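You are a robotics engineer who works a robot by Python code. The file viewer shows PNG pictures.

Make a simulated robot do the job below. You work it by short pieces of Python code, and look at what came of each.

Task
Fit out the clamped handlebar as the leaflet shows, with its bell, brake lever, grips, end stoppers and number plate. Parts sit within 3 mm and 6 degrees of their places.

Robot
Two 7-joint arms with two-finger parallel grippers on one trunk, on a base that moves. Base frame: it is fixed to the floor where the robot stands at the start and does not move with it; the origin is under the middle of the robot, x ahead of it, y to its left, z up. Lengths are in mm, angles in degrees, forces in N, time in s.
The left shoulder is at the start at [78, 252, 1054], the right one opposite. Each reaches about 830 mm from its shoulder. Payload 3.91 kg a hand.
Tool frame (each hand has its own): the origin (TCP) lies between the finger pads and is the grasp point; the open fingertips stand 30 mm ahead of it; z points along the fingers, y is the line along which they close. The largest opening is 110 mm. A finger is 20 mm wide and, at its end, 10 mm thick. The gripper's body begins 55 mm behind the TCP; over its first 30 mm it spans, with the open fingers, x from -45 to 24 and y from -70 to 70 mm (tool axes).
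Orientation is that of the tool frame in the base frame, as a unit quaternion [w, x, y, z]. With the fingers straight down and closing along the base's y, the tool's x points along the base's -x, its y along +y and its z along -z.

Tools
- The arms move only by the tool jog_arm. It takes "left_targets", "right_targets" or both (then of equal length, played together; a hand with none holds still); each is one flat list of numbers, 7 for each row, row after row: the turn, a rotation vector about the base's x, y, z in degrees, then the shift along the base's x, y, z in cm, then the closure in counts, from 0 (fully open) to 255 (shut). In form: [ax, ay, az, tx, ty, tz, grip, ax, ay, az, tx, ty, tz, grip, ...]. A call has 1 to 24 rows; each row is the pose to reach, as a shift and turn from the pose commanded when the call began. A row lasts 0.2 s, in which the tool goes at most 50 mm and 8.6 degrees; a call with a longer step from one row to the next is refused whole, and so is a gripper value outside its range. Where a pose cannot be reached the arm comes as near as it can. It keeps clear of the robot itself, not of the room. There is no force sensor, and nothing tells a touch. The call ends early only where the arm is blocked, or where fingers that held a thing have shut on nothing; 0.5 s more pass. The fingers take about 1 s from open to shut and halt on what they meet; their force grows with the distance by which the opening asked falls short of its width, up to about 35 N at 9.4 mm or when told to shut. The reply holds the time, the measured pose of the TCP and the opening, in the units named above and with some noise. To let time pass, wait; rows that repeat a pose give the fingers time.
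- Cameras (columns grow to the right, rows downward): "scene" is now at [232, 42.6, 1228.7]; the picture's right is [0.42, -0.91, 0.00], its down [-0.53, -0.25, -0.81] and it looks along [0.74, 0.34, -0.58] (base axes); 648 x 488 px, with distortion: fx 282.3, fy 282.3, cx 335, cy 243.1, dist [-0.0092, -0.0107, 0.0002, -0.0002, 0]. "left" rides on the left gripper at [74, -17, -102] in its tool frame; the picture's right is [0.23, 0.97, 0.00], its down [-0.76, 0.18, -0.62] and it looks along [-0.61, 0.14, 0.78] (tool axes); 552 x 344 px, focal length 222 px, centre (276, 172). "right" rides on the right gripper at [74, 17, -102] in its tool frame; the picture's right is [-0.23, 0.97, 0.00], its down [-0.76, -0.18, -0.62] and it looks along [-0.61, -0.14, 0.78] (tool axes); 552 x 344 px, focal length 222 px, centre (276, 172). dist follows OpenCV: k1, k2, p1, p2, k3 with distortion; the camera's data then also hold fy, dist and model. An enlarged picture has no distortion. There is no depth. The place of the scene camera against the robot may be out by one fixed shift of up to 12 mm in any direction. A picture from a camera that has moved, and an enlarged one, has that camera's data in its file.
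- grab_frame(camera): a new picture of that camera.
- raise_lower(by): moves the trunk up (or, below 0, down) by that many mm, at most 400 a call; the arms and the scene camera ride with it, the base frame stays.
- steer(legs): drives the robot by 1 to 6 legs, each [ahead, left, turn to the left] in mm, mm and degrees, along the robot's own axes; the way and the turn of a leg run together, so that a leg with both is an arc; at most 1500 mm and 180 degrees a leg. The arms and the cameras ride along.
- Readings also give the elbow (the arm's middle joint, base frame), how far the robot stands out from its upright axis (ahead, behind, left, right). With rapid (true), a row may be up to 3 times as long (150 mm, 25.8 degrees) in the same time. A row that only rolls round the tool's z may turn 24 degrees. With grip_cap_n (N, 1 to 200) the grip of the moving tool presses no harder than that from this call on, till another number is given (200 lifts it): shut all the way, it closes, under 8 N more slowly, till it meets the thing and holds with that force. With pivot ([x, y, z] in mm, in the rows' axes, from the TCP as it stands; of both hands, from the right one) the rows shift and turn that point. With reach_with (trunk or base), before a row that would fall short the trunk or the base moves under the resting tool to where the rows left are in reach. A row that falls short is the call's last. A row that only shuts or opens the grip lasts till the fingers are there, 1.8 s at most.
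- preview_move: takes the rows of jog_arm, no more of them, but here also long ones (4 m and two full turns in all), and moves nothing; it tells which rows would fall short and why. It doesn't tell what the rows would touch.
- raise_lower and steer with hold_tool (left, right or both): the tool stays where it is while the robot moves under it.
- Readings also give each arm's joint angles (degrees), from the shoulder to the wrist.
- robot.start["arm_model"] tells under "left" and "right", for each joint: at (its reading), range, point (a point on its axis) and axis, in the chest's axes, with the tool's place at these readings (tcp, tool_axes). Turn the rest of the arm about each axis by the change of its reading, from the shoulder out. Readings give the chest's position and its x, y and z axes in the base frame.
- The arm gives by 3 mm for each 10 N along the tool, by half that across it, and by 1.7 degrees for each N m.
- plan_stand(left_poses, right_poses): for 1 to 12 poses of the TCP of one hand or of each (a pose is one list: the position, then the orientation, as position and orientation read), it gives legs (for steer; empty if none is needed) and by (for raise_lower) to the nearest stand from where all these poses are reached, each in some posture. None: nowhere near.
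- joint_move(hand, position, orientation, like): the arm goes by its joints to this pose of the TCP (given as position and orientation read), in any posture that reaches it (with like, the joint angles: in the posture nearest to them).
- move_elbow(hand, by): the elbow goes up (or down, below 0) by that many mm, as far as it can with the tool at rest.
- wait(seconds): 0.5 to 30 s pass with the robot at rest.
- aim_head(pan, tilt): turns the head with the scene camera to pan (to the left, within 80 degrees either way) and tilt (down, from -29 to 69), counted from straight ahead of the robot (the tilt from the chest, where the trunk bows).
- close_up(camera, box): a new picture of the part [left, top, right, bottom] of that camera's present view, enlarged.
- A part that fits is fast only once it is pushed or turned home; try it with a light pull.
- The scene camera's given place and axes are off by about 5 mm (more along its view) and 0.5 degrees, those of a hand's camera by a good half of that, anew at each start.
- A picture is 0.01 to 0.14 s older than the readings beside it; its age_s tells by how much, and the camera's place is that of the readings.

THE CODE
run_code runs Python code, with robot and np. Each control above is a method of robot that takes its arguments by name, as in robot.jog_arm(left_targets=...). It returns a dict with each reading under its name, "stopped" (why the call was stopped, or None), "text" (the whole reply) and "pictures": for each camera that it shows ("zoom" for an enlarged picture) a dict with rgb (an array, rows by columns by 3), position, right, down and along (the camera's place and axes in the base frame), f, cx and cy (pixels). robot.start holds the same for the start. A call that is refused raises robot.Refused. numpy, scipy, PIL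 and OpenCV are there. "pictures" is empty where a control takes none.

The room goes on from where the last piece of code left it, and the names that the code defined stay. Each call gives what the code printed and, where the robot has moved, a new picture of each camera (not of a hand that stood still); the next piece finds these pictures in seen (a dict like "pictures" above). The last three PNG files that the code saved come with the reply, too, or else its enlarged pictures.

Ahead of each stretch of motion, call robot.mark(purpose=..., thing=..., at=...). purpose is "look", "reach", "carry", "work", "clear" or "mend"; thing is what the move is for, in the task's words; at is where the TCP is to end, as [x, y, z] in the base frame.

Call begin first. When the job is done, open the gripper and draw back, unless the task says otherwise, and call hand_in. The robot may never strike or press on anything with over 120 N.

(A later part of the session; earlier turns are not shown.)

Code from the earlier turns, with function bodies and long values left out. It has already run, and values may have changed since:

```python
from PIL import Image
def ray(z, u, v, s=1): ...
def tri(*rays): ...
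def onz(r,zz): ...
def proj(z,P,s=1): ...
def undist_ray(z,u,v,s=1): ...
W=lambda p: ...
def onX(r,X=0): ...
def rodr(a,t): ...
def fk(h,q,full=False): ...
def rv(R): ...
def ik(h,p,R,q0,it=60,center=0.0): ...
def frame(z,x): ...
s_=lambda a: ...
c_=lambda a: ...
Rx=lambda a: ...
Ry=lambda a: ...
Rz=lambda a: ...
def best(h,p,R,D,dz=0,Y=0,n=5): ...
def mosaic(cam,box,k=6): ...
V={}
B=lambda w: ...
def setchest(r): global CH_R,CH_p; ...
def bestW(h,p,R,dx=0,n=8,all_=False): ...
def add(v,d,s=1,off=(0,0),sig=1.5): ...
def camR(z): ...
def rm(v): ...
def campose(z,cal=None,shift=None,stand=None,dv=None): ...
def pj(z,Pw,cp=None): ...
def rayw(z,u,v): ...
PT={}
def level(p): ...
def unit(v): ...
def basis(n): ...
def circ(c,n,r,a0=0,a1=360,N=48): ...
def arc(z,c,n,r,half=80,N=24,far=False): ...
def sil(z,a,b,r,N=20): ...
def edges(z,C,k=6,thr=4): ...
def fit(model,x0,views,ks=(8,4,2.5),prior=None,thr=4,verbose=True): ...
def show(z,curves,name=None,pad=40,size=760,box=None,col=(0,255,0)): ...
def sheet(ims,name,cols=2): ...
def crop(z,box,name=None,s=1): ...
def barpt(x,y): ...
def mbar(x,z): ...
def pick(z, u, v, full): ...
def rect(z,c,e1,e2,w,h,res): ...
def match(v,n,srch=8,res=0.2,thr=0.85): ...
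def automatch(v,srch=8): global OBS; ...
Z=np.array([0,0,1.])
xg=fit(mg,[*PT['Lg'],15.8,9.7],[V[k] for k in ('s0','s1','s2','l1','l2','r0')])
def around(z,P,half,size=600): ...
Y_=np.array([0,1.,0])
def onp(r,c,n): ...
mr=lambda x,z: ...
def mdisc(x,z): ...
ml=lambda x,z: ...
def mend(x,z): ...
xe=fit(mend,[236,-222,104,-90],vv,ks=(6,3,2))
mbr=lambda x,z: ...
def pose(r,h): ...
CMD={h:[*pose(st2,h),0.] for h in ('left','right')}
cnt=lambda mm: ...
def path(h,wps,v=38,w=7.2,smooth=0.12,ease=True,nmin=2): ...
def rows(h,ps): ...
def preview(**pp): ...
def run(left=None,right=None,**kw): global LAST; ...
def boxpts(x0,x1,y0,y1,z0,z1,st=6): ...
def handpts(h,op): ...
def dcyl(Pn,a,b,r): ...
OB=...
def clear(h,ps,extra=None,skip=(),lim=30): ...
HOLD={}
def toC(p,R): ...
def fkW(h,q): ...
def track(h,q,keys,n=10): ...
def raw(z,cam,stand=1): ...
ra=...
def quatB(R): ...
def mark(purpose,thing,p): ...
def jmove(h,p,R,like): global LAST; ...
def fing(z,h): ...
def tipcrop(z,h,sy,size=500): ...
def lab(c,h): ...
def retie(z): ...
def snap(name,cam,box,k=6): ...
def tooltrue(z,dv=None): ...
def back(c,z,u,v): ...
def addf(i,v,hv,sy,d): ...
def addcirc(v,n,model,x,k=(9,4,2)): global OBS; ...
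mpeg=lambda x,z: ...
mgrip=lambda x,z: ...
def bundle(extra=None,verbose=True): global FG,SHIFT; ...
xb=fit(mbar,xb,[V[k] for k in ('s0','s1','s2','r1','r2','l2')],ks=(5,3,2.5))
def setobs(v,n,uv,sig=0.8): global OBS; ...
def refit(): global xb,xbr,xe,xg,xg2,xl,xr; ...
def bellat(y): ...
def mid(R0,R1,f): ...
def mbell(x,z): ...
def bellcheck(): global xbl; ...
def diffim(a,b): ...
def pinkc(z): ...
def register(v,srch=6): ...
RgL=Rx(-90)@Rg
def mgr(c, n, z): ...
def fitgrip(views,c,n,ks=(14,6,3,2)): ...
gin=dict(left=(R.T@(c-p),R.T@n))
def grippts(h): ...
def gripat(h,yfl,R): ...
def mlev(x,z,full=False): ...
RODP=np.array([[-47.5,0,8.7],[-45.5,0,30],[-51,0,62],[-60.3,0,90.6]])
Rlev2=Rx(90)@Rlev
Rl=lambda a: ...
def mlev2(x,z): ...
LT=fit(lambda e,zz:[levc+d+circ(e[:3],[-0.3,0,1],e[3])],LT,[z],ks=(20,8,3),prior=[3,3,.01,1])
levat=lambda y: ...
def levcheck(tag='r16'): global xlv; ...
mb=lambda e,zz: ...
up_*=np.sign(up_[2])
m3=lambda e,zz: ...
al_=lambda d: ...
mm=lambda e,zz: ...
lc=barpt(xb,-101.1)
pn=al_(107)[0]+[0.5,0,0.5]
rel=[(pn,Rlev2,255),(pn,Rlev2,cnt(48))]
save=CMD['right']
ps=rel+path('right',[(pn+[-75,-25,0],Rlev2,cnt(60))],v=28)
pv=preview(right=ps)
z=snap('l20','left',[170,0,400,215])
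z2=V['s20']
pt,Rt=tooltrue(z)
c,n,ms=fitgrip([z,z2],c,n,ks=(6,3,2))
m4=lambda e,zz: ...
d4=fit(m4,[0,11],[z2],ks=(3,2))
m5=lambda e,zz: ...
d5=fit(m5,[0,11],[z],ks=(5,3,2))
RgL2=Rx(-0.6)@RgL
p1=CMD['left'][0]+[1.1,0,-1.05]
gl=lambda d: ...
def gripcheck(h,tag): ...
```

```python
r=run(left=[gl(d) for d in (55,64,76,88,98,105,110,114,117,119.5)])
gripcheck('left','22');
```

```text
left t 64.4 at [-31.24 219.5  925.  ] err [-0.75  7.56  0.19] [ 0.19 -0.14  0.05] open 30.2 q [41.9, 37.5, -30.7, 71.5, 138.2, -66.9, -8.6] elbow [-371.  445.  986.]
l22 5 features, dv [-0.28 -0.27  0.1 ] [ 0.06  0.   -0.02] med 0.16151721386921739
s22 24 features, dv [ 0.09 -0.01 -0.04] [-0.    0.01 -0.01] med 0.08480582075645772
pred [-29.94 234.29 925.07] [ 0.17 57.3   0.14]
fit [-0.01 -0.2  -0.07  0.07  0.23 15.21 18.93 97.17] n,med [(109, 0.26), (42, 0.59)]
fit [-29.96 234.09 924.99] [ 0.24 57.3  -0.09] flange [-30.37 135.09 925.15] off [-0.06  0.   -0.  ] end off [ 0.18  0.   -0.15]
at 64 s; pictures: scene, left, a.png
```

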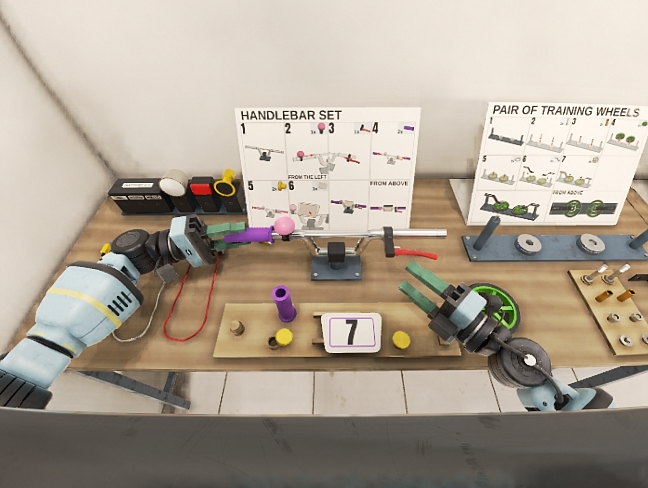

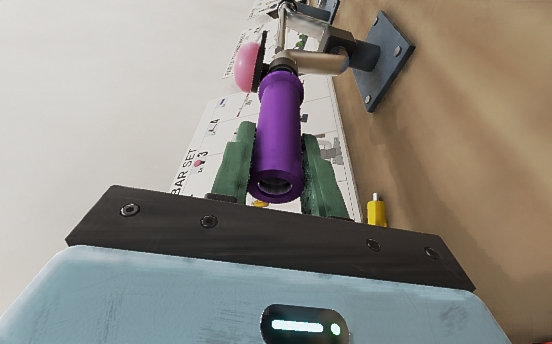

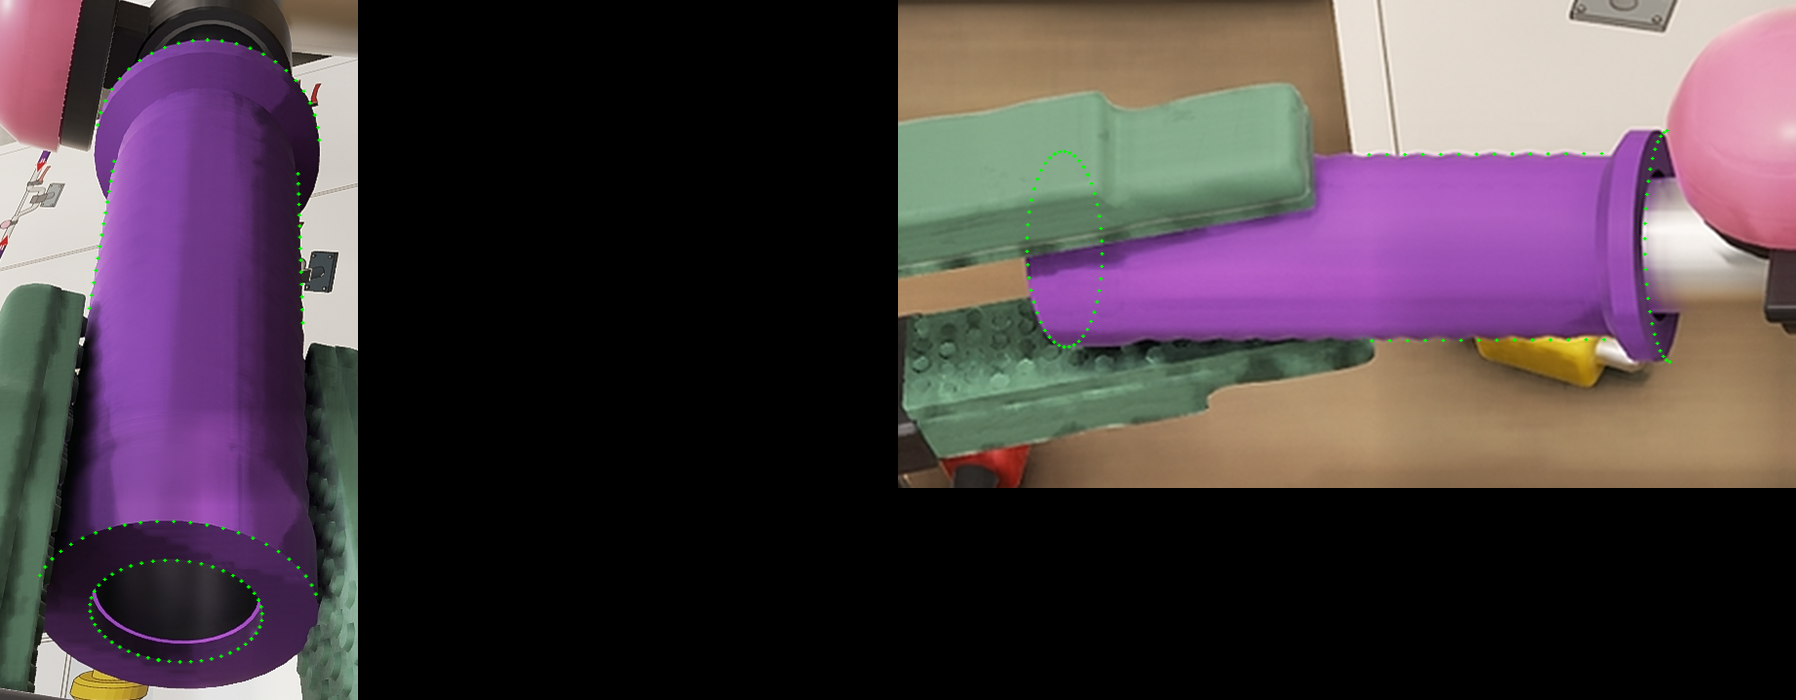

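```python
r=run(left=[gl(d) for d in (115,112,109.6)])
gripcheck('left','23');
```

```text
left t 65.2 at [-31.24 219.5  925.  ] err [-0.77 -2.34  0.19] [ 0.19 -0.06 -0.02] open 30.2 q [42.4, 38.2, -32.1, 71.2, 139.7, -66.6, -9.5] elbow [-371.  445.  986.]
l23 5 features, dv [-0.2  -0.21  0.33] [ 0.07 -0.01  0.  ] med 0.20534516459090923
s23 24 features, dv [ 0.15  0.23 -0.07] [-0.    0.01 -0.  ] med 0.07703237815644572
pred [-29.82 234.38 925.34] [ 0.23 57.3   0.14]
fit [-0.15 -0.11 -0.05  0.19  0.26 15.18 18.88 96.59] n,med [(112, 0.27), (42, 0.63)]
fit [-29.97 234.27 925.29] [ 0.41 57.29 -0.12] flange [-30.69 135.27 925.5 ] off [-0.38  0.    0.34] end off [0.16 0.   0.15]
at 65 s; pictures: scene, a.png
```

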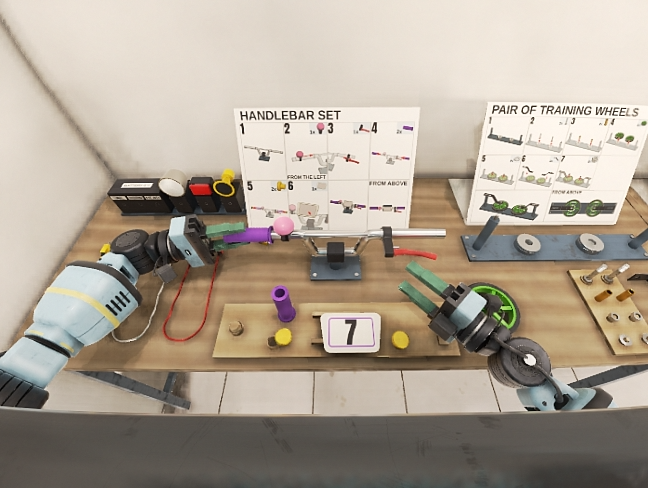

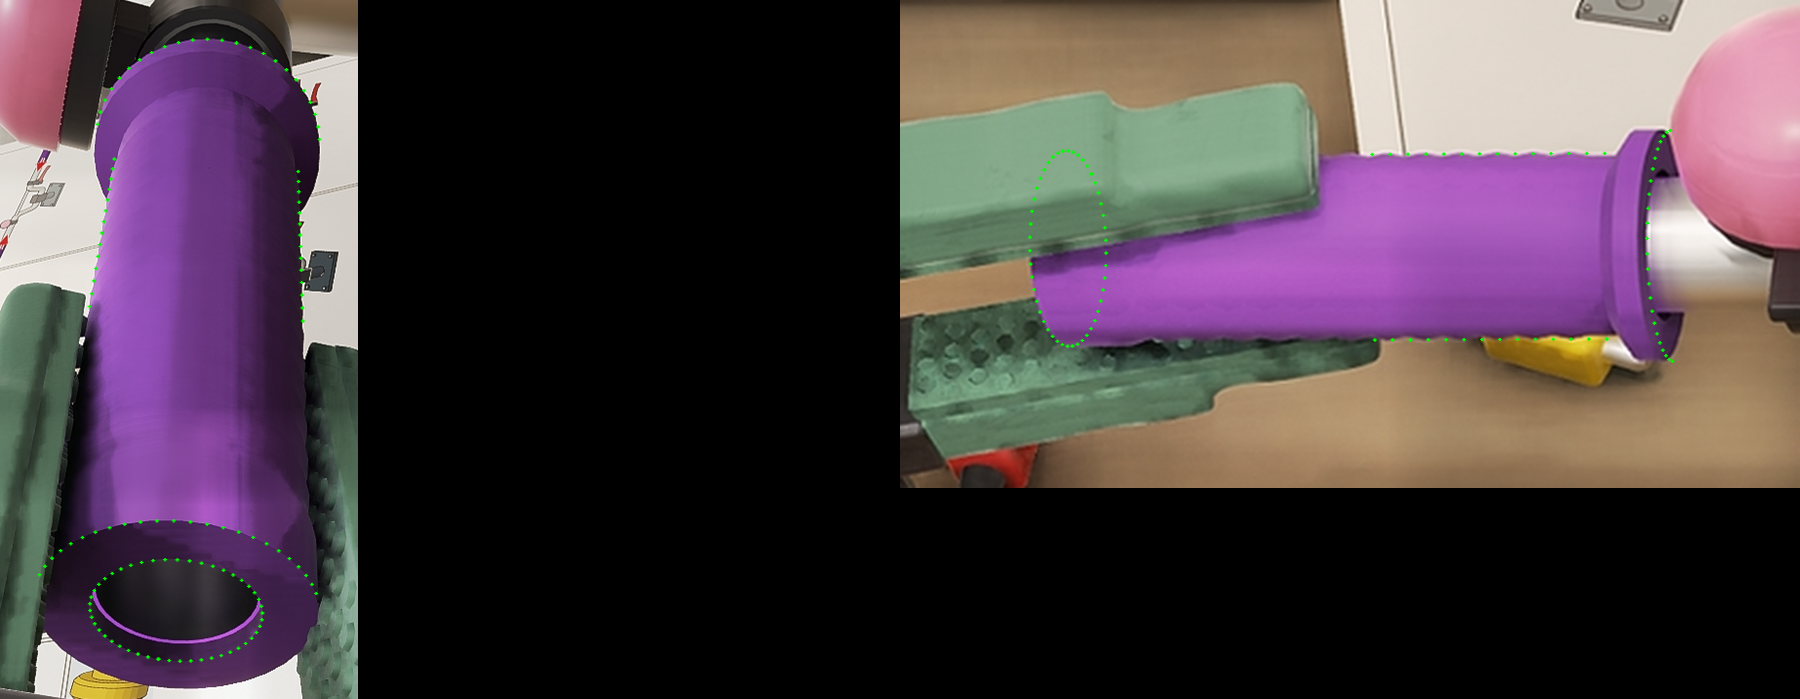

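```python
OB['gripL']=(barpt(xb,135),barpt(xb,234.2),16)
pn=gl(112)[0]
rel=[(pn,RgL2,255),(pn,RgL2,cnt(54))]
save=CMD['left'];CMD['left']=list(rel[-1])
ps=rel+path('left',[(pn+[-35,62,0],RgL2,cnt(54))],v=28)
CMD['left']=save
clear('left',ps[1:])
mark('clear','grip',ps[-1][0])
r=run(left=ps)
Rg3=Rz(50)@Rl(38);pg3=np.array([xg[0],xg[1],880.])-Rg3[:,2]*12
RgR=Rx(90)@Rl(38)
ps=path('right',[([-185,-40,962],mid(Rlev2,Rg3,0.6),cnt(60)),(pg3-Rg3[:,2]*85,Rg3,cnt(60)),(pg3-Rg3[:,2]*55,Rg3,cnt(60))],w=7,smooth=0.25)
clear('right',ps);preview(right=ps)
preview(right=ps[1::2]+[(pg3,Rg3,100),(pg3+[0,0,60],Rg3,100),(np.array([-160,-200,960]),mid(Rg3,RgR,.7),100),(np.array([-38,-335,925]),RgR,100),(np.array([-38,-200,925]),RgR,100)]);
```

```text
rows 6 near: {('fing', 'bar'): (15.5, 0), ('fing', 'gripL'): (10.6, 0)}
left t 67.2 at [-66.54 281.94 923.4 ] err [-1.07  0.5  -1.41] [ 0.19 -0.06 -0.02] open 54.0 q [35.7, 44.8, -26.6, 73.3, 143.2, -72.2, -11.5] elbow [-405.  479. 1001.]
rows 18 near: {('body', 'Rstop'): (23.3, 0), ('fing', 'Lgrip'): (19.6, 17)}
preview: every row is in reach
preview: every row is in reach
at 67 s; pictures: scene, left
```

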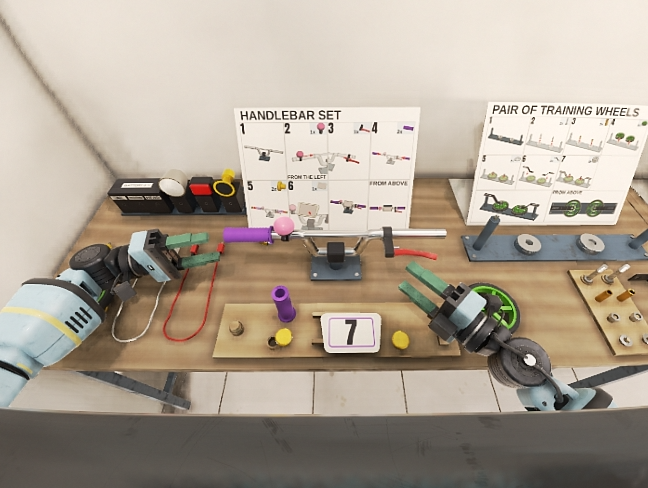

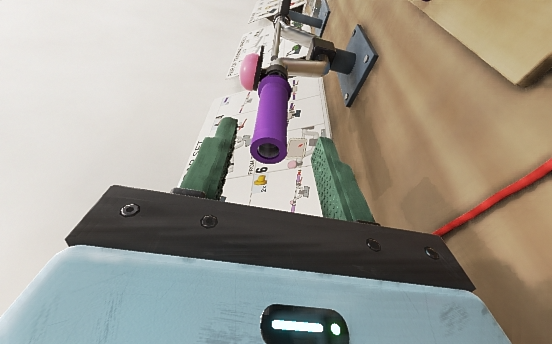

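```python
ps=path('right',[([-185,-40,962],mid(Rlev2,Rg3,0.6),cnt(60)),(pg3-Rg3[:,2]*70,Rg3,cnt(60)),(pg3,Rg3,cnt(50))],w=7.5,v=32,smooth=0.22)
clear('right',ps);pv=preview(right=ps);assert 'every row' in pv['text']
mark('reach','grip',pg3)
r=run(right=ps)
z=snap('r24','right',[205,100,345,215],4)
d=fit(lambda e,zz:mgrip(np.r_[xg[:3]+e,xg[3:]],zz)[1:],[0,0,0],[z],ks=(16,6,3),prior=[5,5,1])
show(z,mgrip(np.r_[xg[:3]+d,xg[3:]],z)+fing(z,'right'),'a.png',size=800);print('in tool',Rg3.T@(xg[:3]+d-[0,0,26.4]-z['tool']['right'][0]))
```

```text
rows 18 near: {('body', 'Rstop'): (23.4, 0), ('fing', 'Lgrip'): (9.0, 17)}
preview: every row is in reach
right t 71.5 at [-160.19  104.74  889.6 ] err [ 0.53 -0.52  0.14] [ 0.05 -0.06 -0.06] open 49.3 q [48.0, 6.7, -65.1, 107.4, -161.1, 77.4, 23.5] elbow [-331. -265.  944.]
fit [ 0.79 -0.33  0.28] n,med [(48, 0.08)]
in tool [ 0.35  0.07 12.06]
at 72 s; pictures: scene, right, a.png
```

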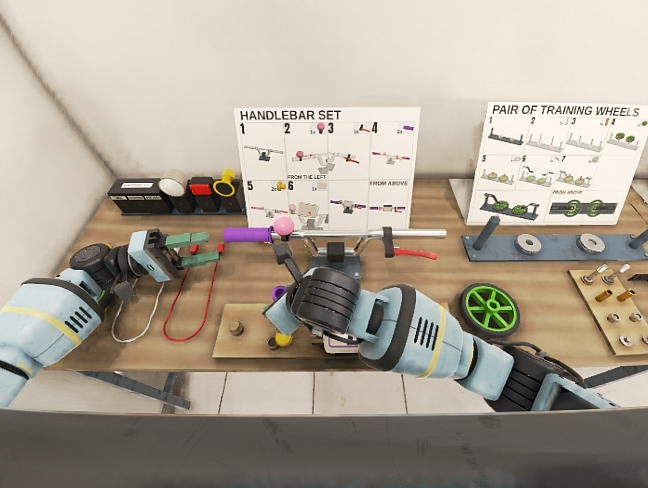

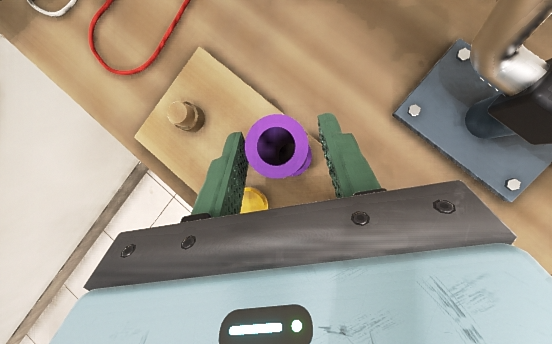

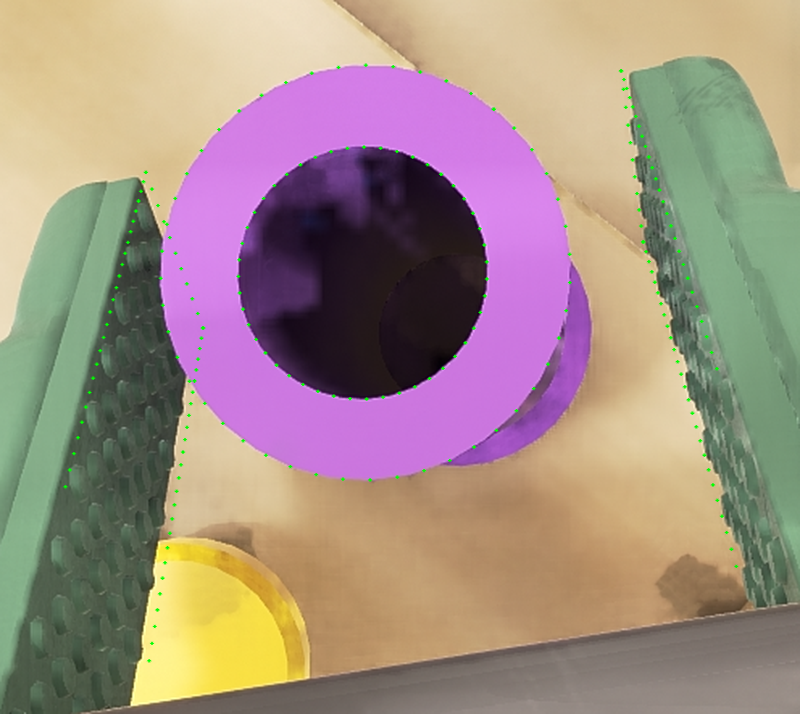

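```python
r=run(right=[(pg3,Rg3,255)])
HOLD['right']=r['right_opening']
z=snap('r25','right',[205,100,345,215],4)
def fitgrip(views,c,n,ks=(14,6,3,2)):
    e1,e2=basis(n)
    def m(x,z):
        nn=unit(n+np.radians(x[3])*e1+np.radians(x[4])*e2);cc=c+x[:3]
        if z['cam']=='scene': return sil(z,cc-nn*52,cc-nn*88,15.25,14)+[arc(z,cc-nn*99,nn,18.95,85)]
        return [circ(cc,nn,9.7),circ(cc,nn,15.97),arc(z,cc-nn*95,nn,18.95,45)]
    x=fit(m,[0,0,0,0,0],views,ks=ks,prior=[3,3,3,2,2])
    return c+x[:3],unit(n+np.radians(x[3])*e1+np.radians(x[4])*e2),[m(x,z) for z in views]
c,n,ms=fitgrip([z],xg[:3]+d,Z,(6,3,2));show(z,ms[0],'a.png',size=600)
p,R=z['tool']['right'];gin['right']=(R.T@(c-p),R.T@n);print(gin['right'],n)
OB.pop('Lgrip');OB['plate']=([-202,-60,818],[-202,15,818],12)
pw=gripat('right',xe[1]-14,RgR)
up=[(pg3+[0,0,h],Rg3,255) for h in (6,18)]
save=CMD['right'];CMD['right']=list(up[-1])
ps=up+path('right',[(pg3+[0,-10,65],mid(Rg3,RgR,0.05),255),([-165,-200,960],mid(Rg3,RgR,0.7),255),([-125,-330,935],mid(Rg3,RgR,0.97),255),(pw+[-12,-14,0],RgR,255),(pw,RgR,255)],v=42,w=8,smooth=0.15)
CMD['right']=save
clear('right',ps[2:],grippts('right'));preview(right=ps);
```

```text
right t 72.3 at [-160.09  104.71  889.7 ] err [ 0.62 -0.55  0.24] [ 0.05 -0.06 -0.06] open 29.7 q [48.0, 6.7, -65.1, 107.5, -161.1, 77.4, 23.5] elbow [-331. -265.  944.]
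fit [ 0.04 -0.03  0.03  0.16 -0.05] n,med [(114, 0.1)]
(array([16.54,  0.03, -8.69]), array([ 0.62,  0.  , -0.79])) [ 0. -0.  1.]
rows 17 near: {('held', 'Lstop'): (21.9, 0), ('held', 'rod'): (29.9, 12), ('body', 'wheel'): (24.9, 16), ('held', 'bar'): (16.0, 16), ('held', 'post'): (28.2, 16)}
preview: every row is in reach
at 72 s; pictures: scene, right, a.png
```

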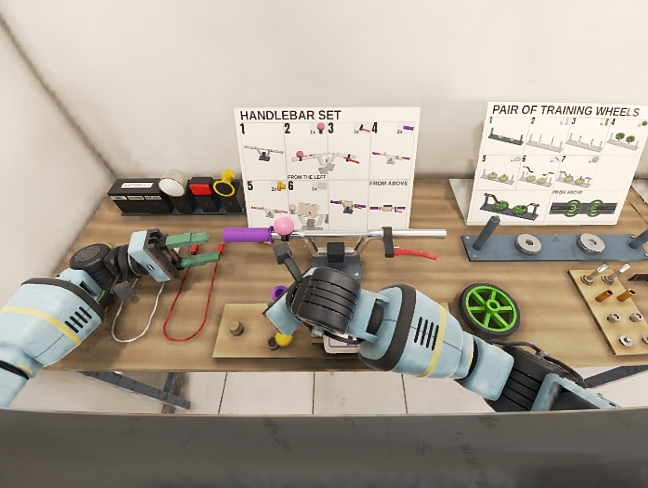

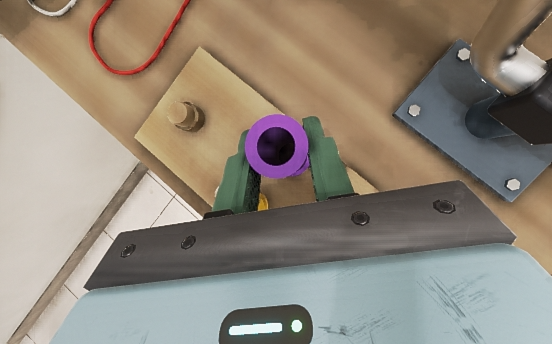

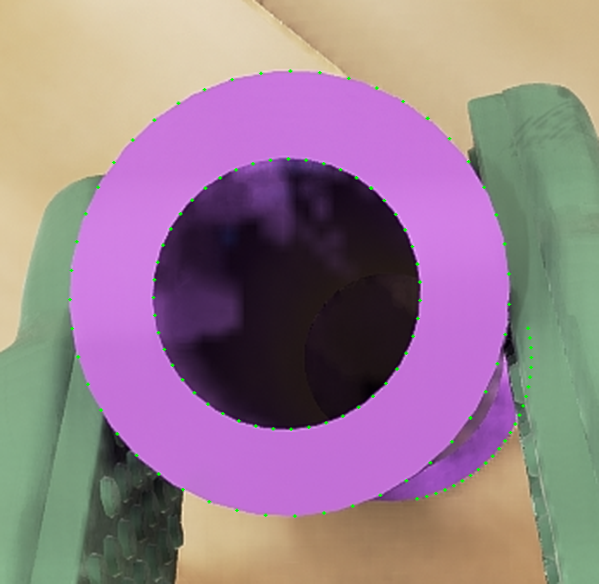

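```python
z2=snap('s26','scene',[540,215,648,365])
print(z2['rgb'].shape)
zs0=ra[0]
Image.fromarray(z2['rgb']).save('a.png')
c0_=crop(zs0,[560,220,648,320],'b.png',8)
```

```text
(877, 655, 3)
at 72 s; pictures: a.png, b.png
```

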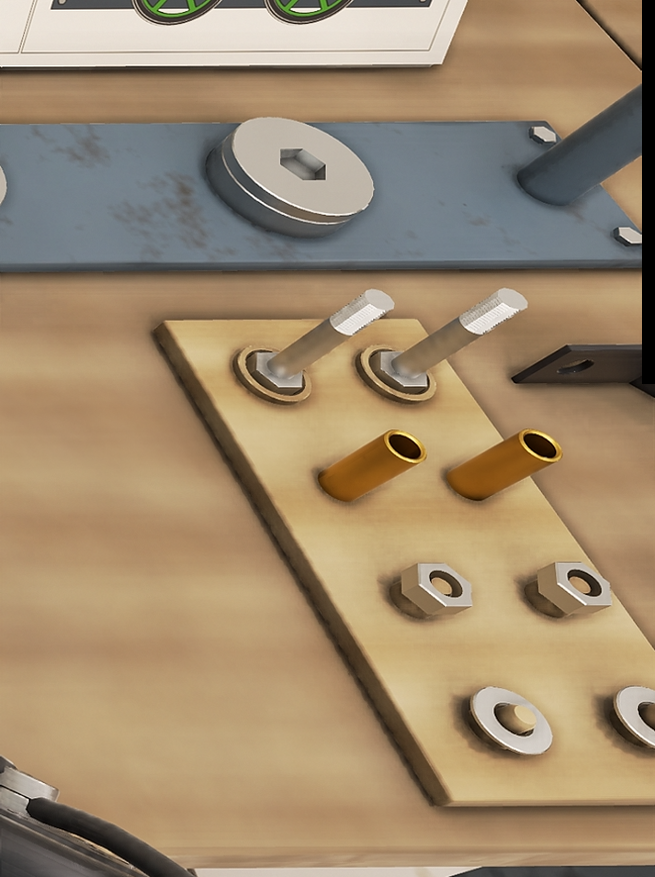

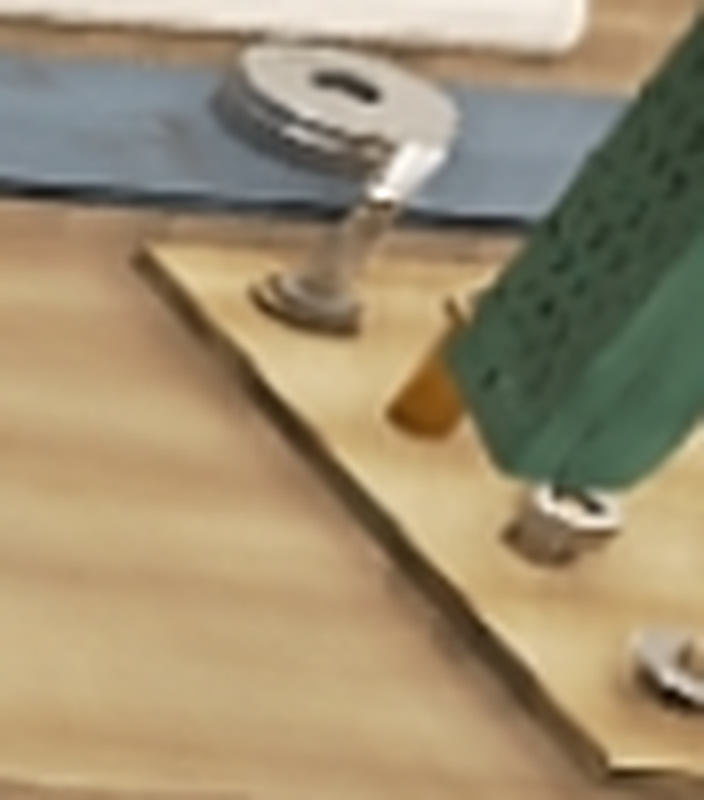

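```python
for nm,(b,t) in dict(bolt=((273,376),(379,299)),sleeve=((338,487),(405,446))).items():
    pb=onp(rayw(z2,*b),[0,0,808],Z);ptp=onp(rayw(z2,*t),pb,Y_);print(nm,pb,ptp);OB[nm]=(pb,ptp,7)
clear('right',ps[2:],grippts('right'),lim=45)
mn=min(dcyl(pts@R.T+p,*OB[k]).min() for p,R,g in ps for pts in handpts('right',30).values() for k in('bolt','sleeve'));print(mn);assert mn>25
mark('carry','grip',pw)
r=run(right=ps)
c,n=gripcheck('right','27')
m4=lambda e,zz:sil(zz,barpt(xb,-220)+up_*e[0],barpt(xb,-130)+up_*e[0],e[1]);d4=fit(m4,[0,11],[V['s27']],ks=(3,2))
z=V['r27'];show(z,[circ(barpt(xb,xe[1]),Y_,10.9),circ(barpt(xb,xe[1]),Y_,9.3),circ(c-n*99,n,11.5),circ(barpt(xb,-110),Y_,15.7)],'b.png',size=900,pad=90);
```

```text
bolt [ -79.52 -587.71  808.  ] [ -78.52 -587.71  866.56]
sleeve [-130.5 -585.3  808. ] [-130.05 -585.3   842.56]
rows 17 near: {('held', 'Lstop'): (21.9, 0), ('held', 'table'): (33.9, 0), ('fing', 'rod'): (38.8, 10), ('held', 'rod'): (29.9, 12), ('held', 'rod2'): (43.2, 11), ('body', 'wheel'): (24.9, 16), ('held', 'bar'): (16.0, 16), ('held', 'post'): (28.2, 16), ('held', 'pin'): (33.4, 16), ('fing', 'post'): (41.2, 16)}
73.78339128140733
right t 76.6 at [ -37.92 -316.43  925.3 ] err [0.5  1.28 0.36] [-0.22  0.11  0.04] open 29.8 q [21.8, 35.4, -2.8, 84.3, -54.3, 53.4, -0.7] elbow [-463. -440.  954.]
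r27 12 features, dv [ 0.45 -0.18  0.82] [ 0.03 -0.04  0.04] med 0.15620679032900853
s27 24 features, dv [ 0.12  0.05 -0.1 ] [-0.    0.01  0.  ] med 0.08035233497946592
pred [ -29.87 -333.63  926.2 ] [  0.23 -57.3    0.02]
fit [ 0.03  0.06 -0.03  0.99 -0.91] n,med [(100, 0.31), (49, 0.33)]
fit [ -29.84 -333.57  926.16] [  1.22 -57.28  -0.89] flange [ -31.94 -234.6   927.69] off [-0.96  0.    2.48] end off [1.32 0.   0.93]
fit [-0.03 10.97] n,med [(33, 0.23)]
at 77 s; pictures: scene, right, a.png, b.png
```

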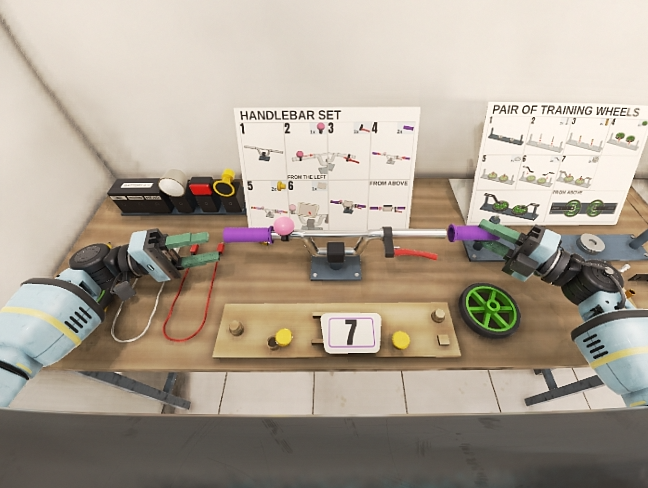

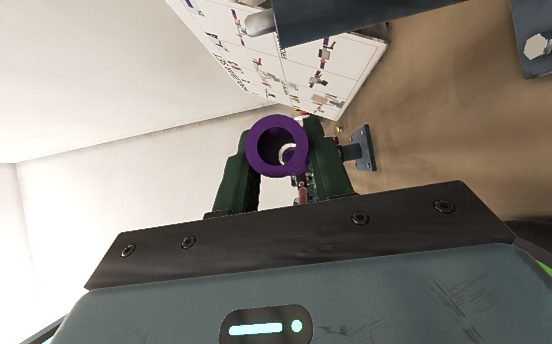

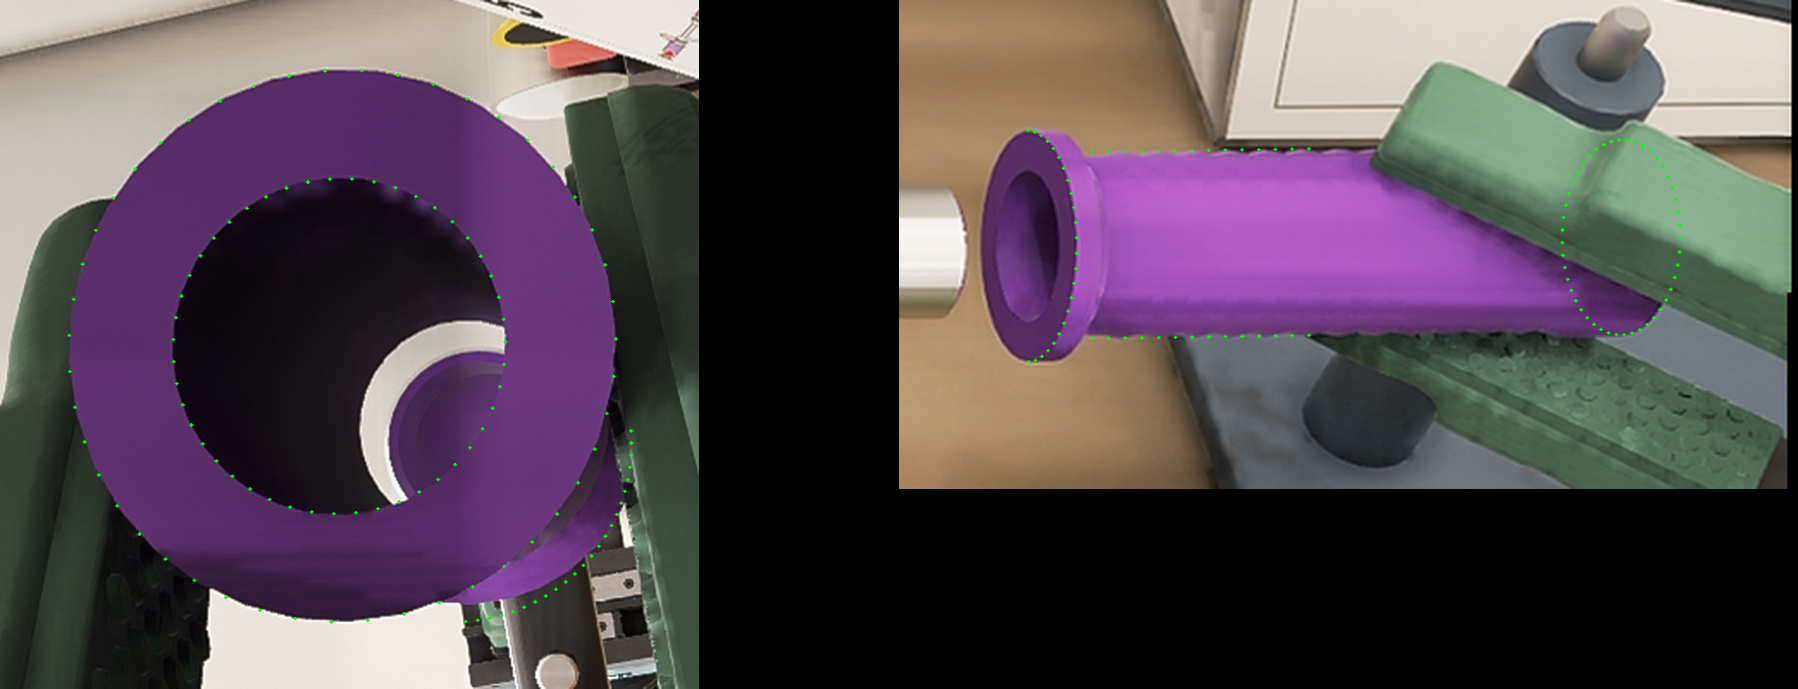

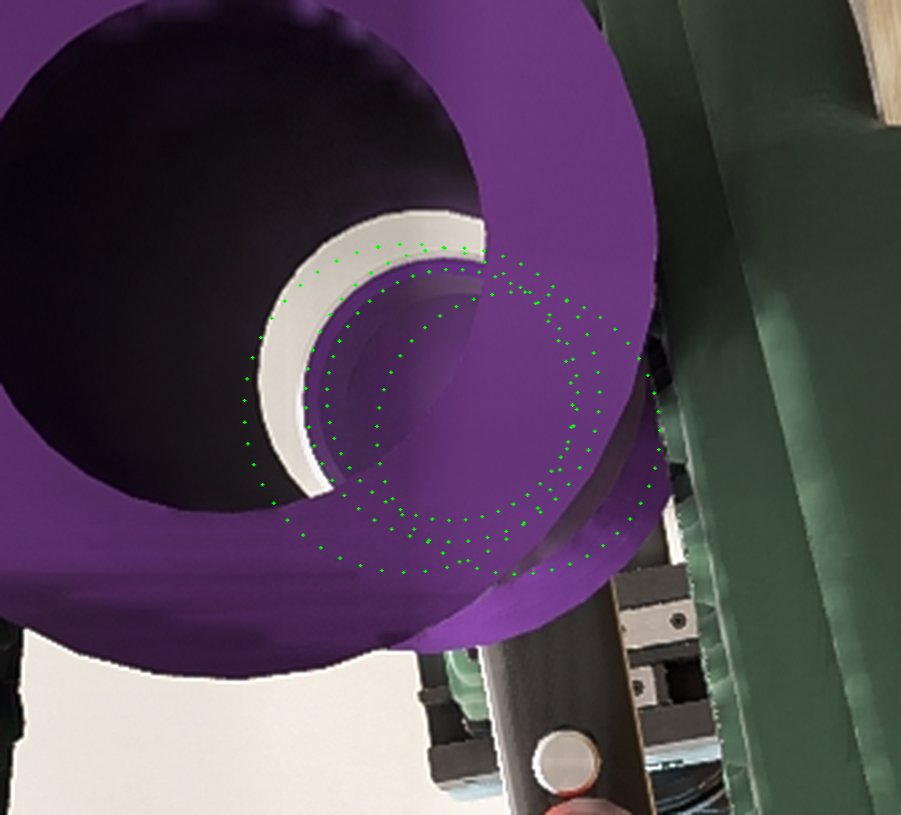

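```python
z=V['r27'];z2=V['s27'];pt,Rt=tooltrue(z);c=pt+Rt@gin['right'][0];n=Rt@gin['right'][1];f0=c-n*99
def mfl(e,zz):
    f=f0+[e[0],0,e[1]];nn=unit(c-f)
    if zz['cam']=='scene': return [circ(f+nn*e[3],nn,18.95)]
    return [circ(f+nn*1.5,Y_,e[2],-125,20,30)]
e=fit(mfl,[0,0,11.4,0],[z,z2],ks=(5,3,2))
mb=lambda e,zz:[circ(barpt(xb,xe[1])+[e[0],0,e[1]],Y_,e[2],-120,10,24)]
d2=fit(mb,[0,0,10.5],[z],ks=(4,3,2))
print('flange off',f0+[e[0],0,e[1]]-barpt(xb,f0[1]),'end off',c-barpt(xb,c[1]),c)
sheet([show(z,mfl(e,z)+mb(d2,z),size=700),show(z2,mfl(e,z2),size=700)],'a.png')
```

```text
fit [-0.08 -0.37 11.81  1.53] n,med [(30, 0.5), (46, 0.22)]
fit [-0.23  0.65 10.48] n,med [(24, 0.02)]
flange off [0.64 0.   0.58] end off [1.29 0.   0.97] [ -29.87 -333.63  926.2 ]
at 77 s; pictures: a.png
```

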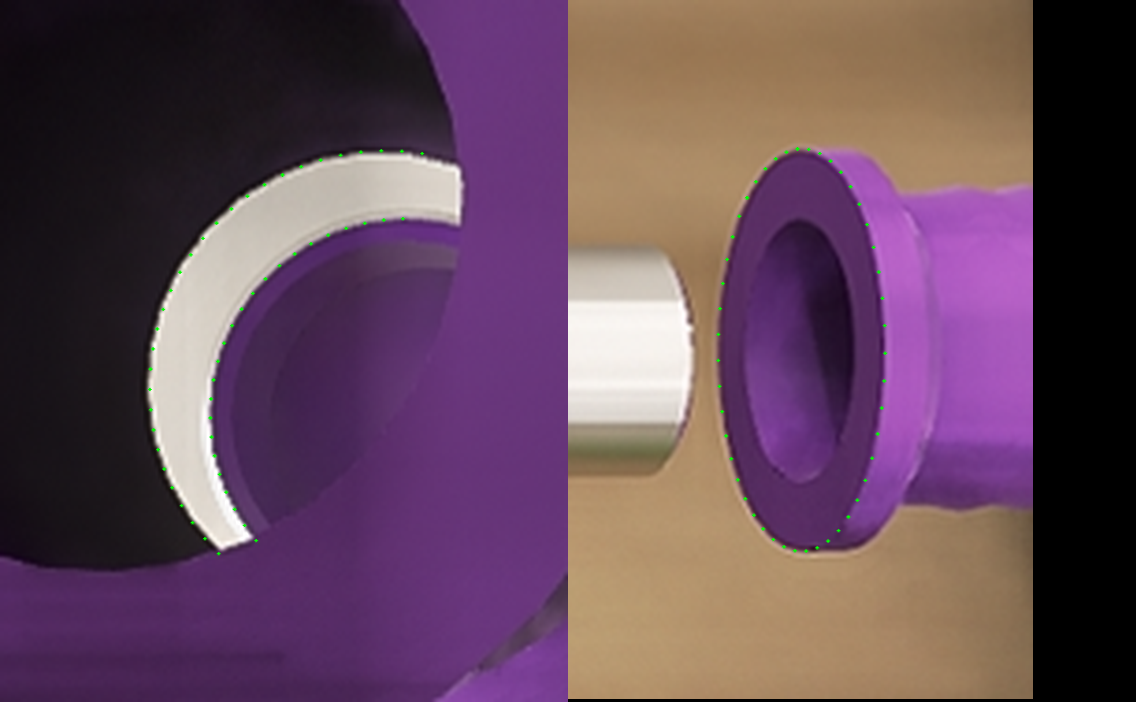

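```python
RgR2=Rz(-0.3)@Rx(-0.1)@RgR;p1=CMD['right'][0]+[-1.15,0,-0.9]
gr=lambda d:(p1+[0.0018*d,d,0],RgR2,255)
clear('right',[gr(50),gr(80),gr(112)],skip=('bar',))
mark('work','grip',gr(109.2)[0])
r=run(right=[gr(d) for d in (2,6,9,12,14,16,18,21,26,34,43,50)])
def gripcheckR(tag):
    z=snap('r'+tag,'right',[170,0,400,215],5);register('r'+tag);z2=snap('s'+tag,'scene',[230,102,510,290]);register('s'+tag)
    pt,Rt=tooltrue(z);c=pt+Rt@gin['right'][0];n=Rt@gin['right'][1]
    d=fit(lambda e,zz:[circ(c+e,n,9.7),circ(c+e,n,15.97)],[0,0,0],[z],ks=(10,4,2));c=c+d
    mf=lambda e,zz:[arc(zz,barpt(xb,e[0])+up_*e[1],Y_,18.95,100)];e=fit(mf,[c[1]+97.6,0],[z2],ks=(4,2))
    print('end',c,c-barpt(xb,c[1]),np.degrees(n))
    sheet([show(z,[circ(c,n,15.97)],size=700),show(z2,mf(e,z2)+[circ(c,n,16)],size=900,pad=70)],'a.png')
gripcheckR('28')
```

```text
rows 3 near: {('body', 'wheel'): (24.1, 1)}
right t 79.5 at [ -38.09 -266.99  924.7 ] err [1.39 0.72 0.66] [-0.04  0.07  0.01] open 29.8 q [20.7, 33.0, -6.8, 90.3, -58.0, 46.0, 1.8] elbow [-466. -430.  945.]
r28 17 features, dv [-1.21  0.24  0.64] [ 0.03 -0.   -0.13] med 0.22809012838027343
s28 24 features, dv [ 0.13  0.01 -0.12] [0.   0.01 0.  ] med 0.07129962532405898
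fit [ 0.01  0.13 -0.01] n,med [(93, 0.25)]
fit [-186.58   -0.32] n,med [(23, 0.21)]
end [ -31.45 -283.74  925.39] [-0.39  0.    0.17] [ -0.28 -57.3   -0.05]
at 79 s; pictures: scene, right, a.png
```

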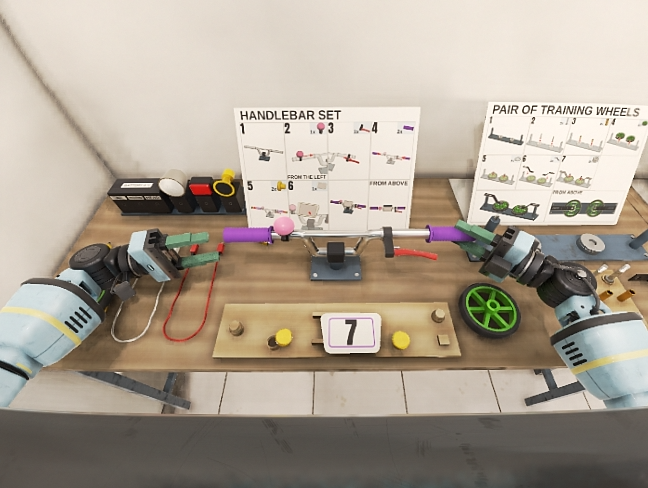

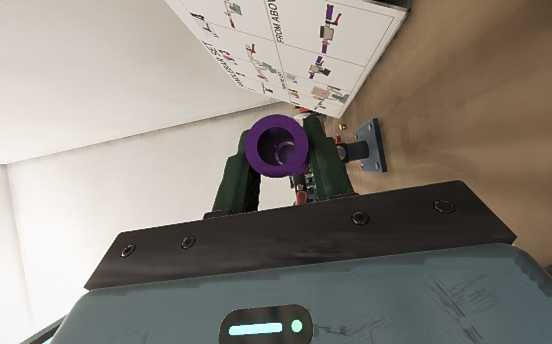

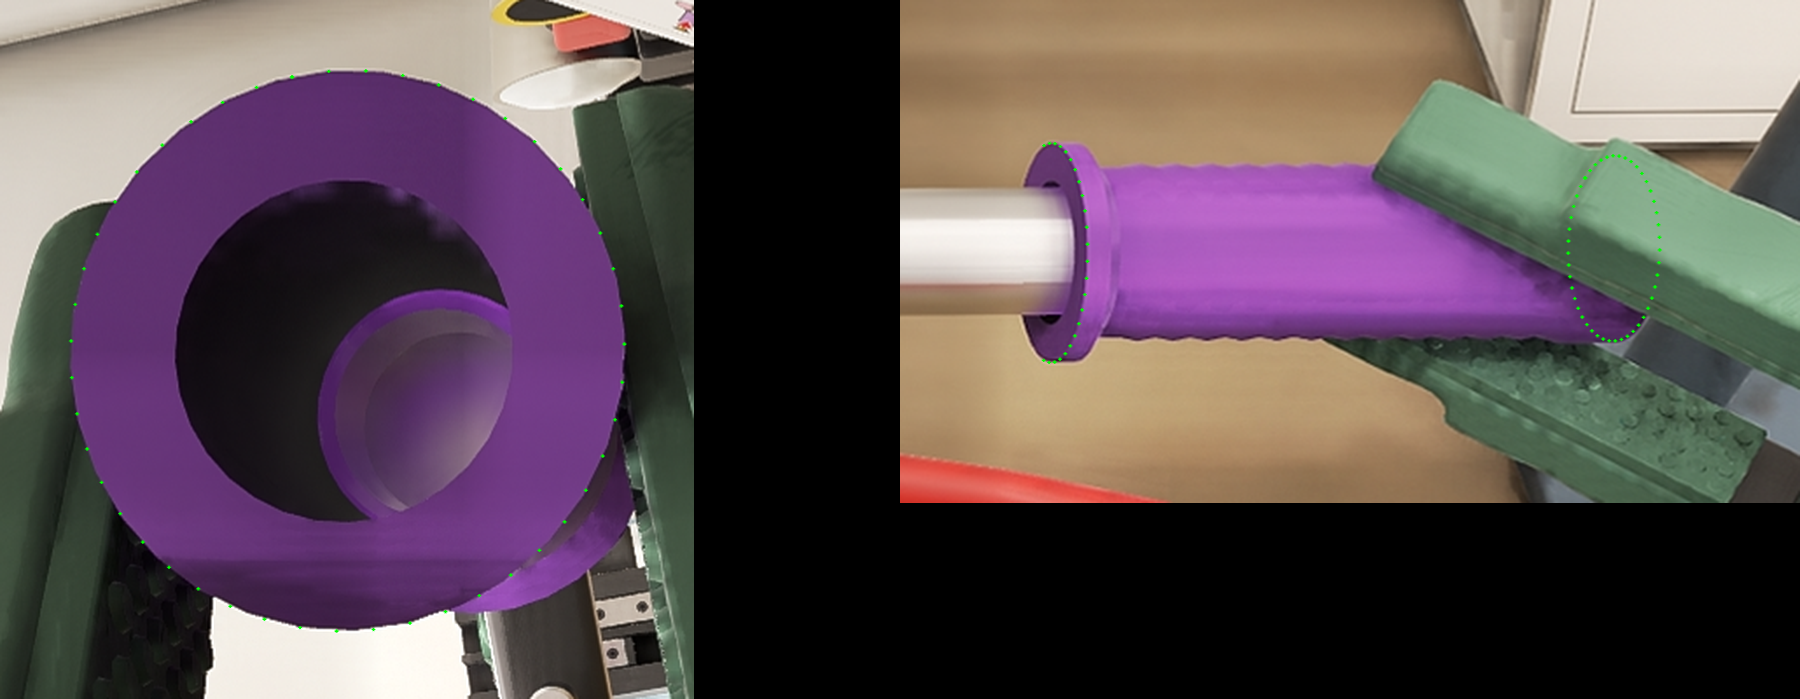

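```python
r=run(right=[gr(d) for d in (55,64,75,86,96,103,108,112,114.5,116.5)])
gripcheckR('29')
```

```text
right t 81.8 at [ -38.5  -207.44  924.9 ] err [ 0.86 -6.23  0.86] [ 0.02 -0.14 -0.15] open 29.8 q [21.6, 30.2, -13.2, 94.9, -63.2, 38.0, 4.9] elbow [-459. -413.  934.]
r29 16 features, dv [-0.63  0.31  0.7 ] [ 0.   -0.01 -0.08] med 0.14961208241598456
s29 24 features, dv [ 0.12 -0.05 -0.13] [0.01 0.01 0.  ] med 0.06506444277408718
fit [ 0.09  0.14 -0.01] n,med [(93, 0.32)]
fit [-127.05   -0.05] n,med [(23, 0.14)]
end [ -31.34 -224.1   925.6 ] [-0.38  0.    0.39] [ -0.39 -57.29  -0.1 ]
at 82 s; pictures: scene, right, a.png
```

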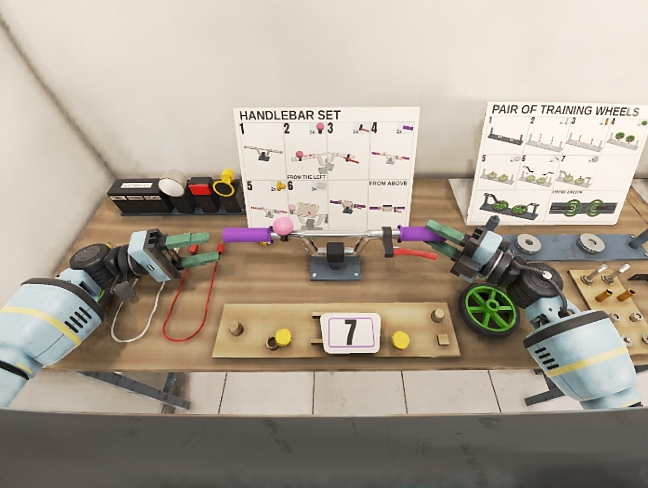

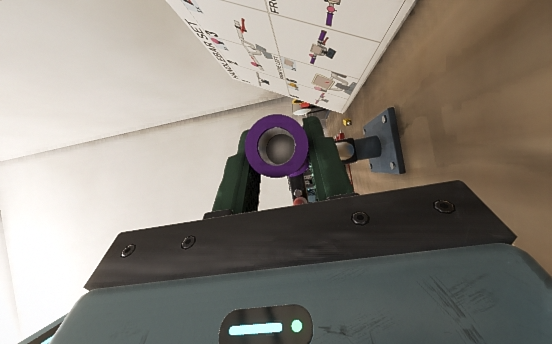

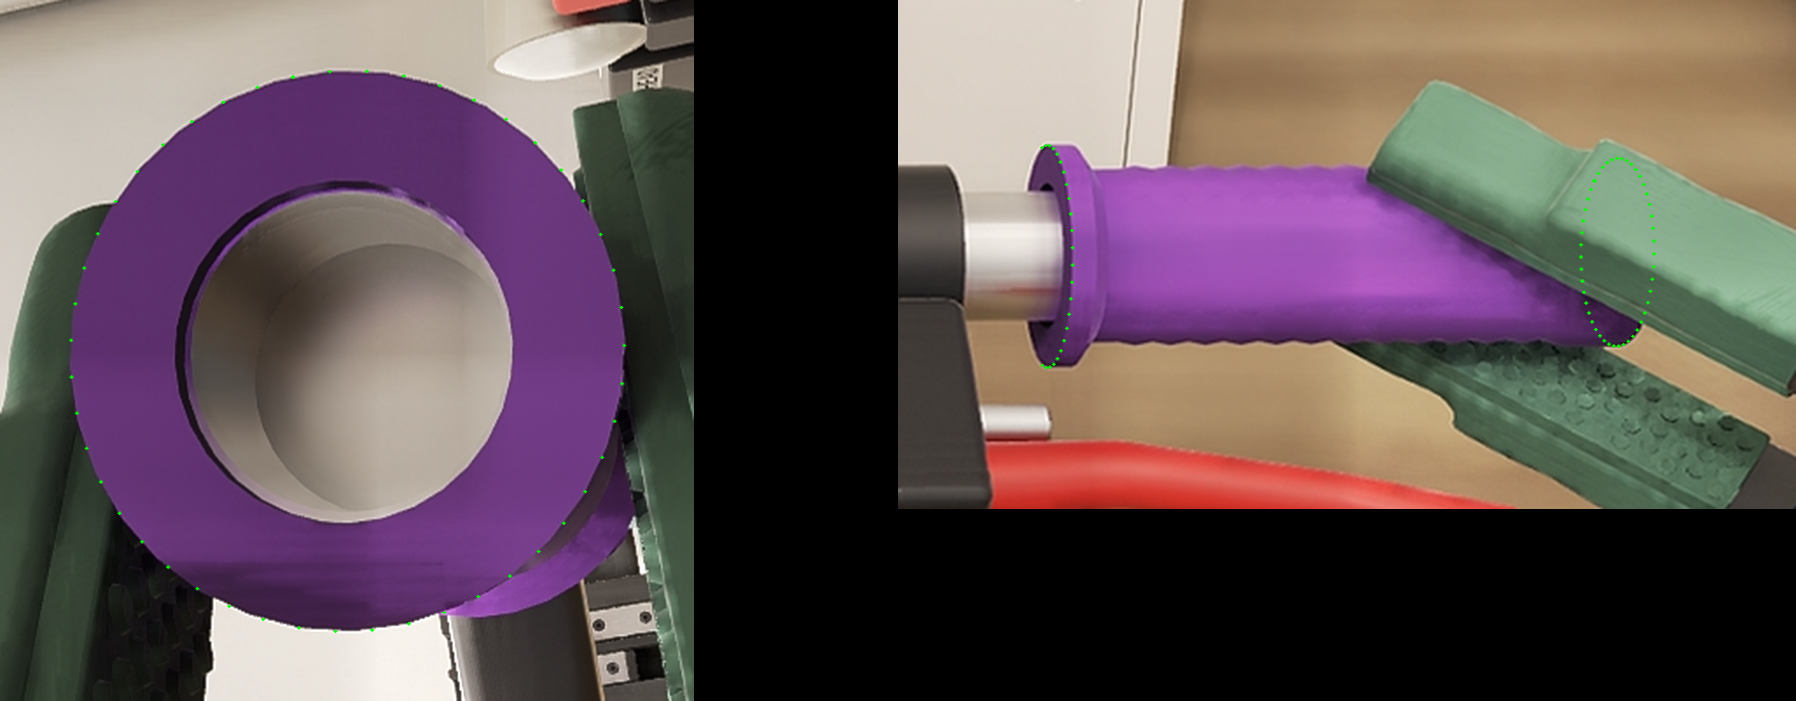

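```python
r=run(right=[gr(d) for d in (112,109.5,107)])
gripcheckR('30')
z2=snap('s30','scene',[230,102,475,365]);register('s30')
def mstop(x,z):
    c=x[:3];n=unit([np.radians(x[6]),np.radians(x[7]),1])
    out=[circ(c,n,x[3])]
    if z['cam']=='scene' or z['stand']==0: out+=[arc(z,c-n*x[5],n,x[4],65,16)]+sil(z,c-n*2.5,c-n*6.5,x[4],4)
    return out
vs=[V[k] for k in ('s0','s1','s30','l1','l2','r13')]
xsL=fit(mstop,[*PT['Ls'],15,16.7,8,0,0],vs,ks=(4,3,2),thr=2)
vs2=[V[k] for k in ('s0','s1','s30','r13')]
xsR=fit(mstop,[*PT['Rs'],15,16.7,8,0,0],vs2,ks=(4,3,2),thr=2)
sheet([show(z,mstop(xsL,z),size=400,pad=45) for z in vs]+[show(z,mstop(xsR,z),size=400,pad=45) for z in vs2],'b.png',4)
```

```text
right t 82.8 at [ -38.31 -207.5   924.9 ] err [1.07 3.21 0.86] [ 0.1  -0.   -0.15] open 29.8 q [21.2, 29.4, -12.0, 94.5, -64.0, 39.2, 5.0] elbow [-460. -407.  935.]
r30 16 features, dv [-0.58  0.31  0.77] [-0.   -0.13 -0.03] med 0.14623258467264577
s30 24 features, dv [ 0.03 -0.02 -0.08] [0.01 0.01 0.  ] med 0.0710830946806027
fit [ 0.11  0.16 -0.01] n,med [(92, 0.32)]
fit [-127.03   -0.03] n,med [(23, 0.13)]
end [ -31.21 -224.11  925.59] [-0.26  0.    0.38] [ -0.33 -57.29  -0.13]
s30 29 features, dv [-0.08  0.1  -0.24] [ 0.01 -0.01 -0.01] med 0.08104016857251395
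fit [-213.52  108.96  834.15   15.27   16.46    5.44   -4.76    0.69] n,med [(54, 0.91), (48, 0.52), (50, 0.47), (32, 0.53), (29, 0.5), (17, 0.45)]
fit [-220.68 -119.45  836.32   14.55   16.38    8.2     0.65   -1.23] n,med [(66, 0.31), (72, 0.23), (65, 0.2), (40, 0.71)]
at 83 s; pictures: scene, a.png, b.png
```

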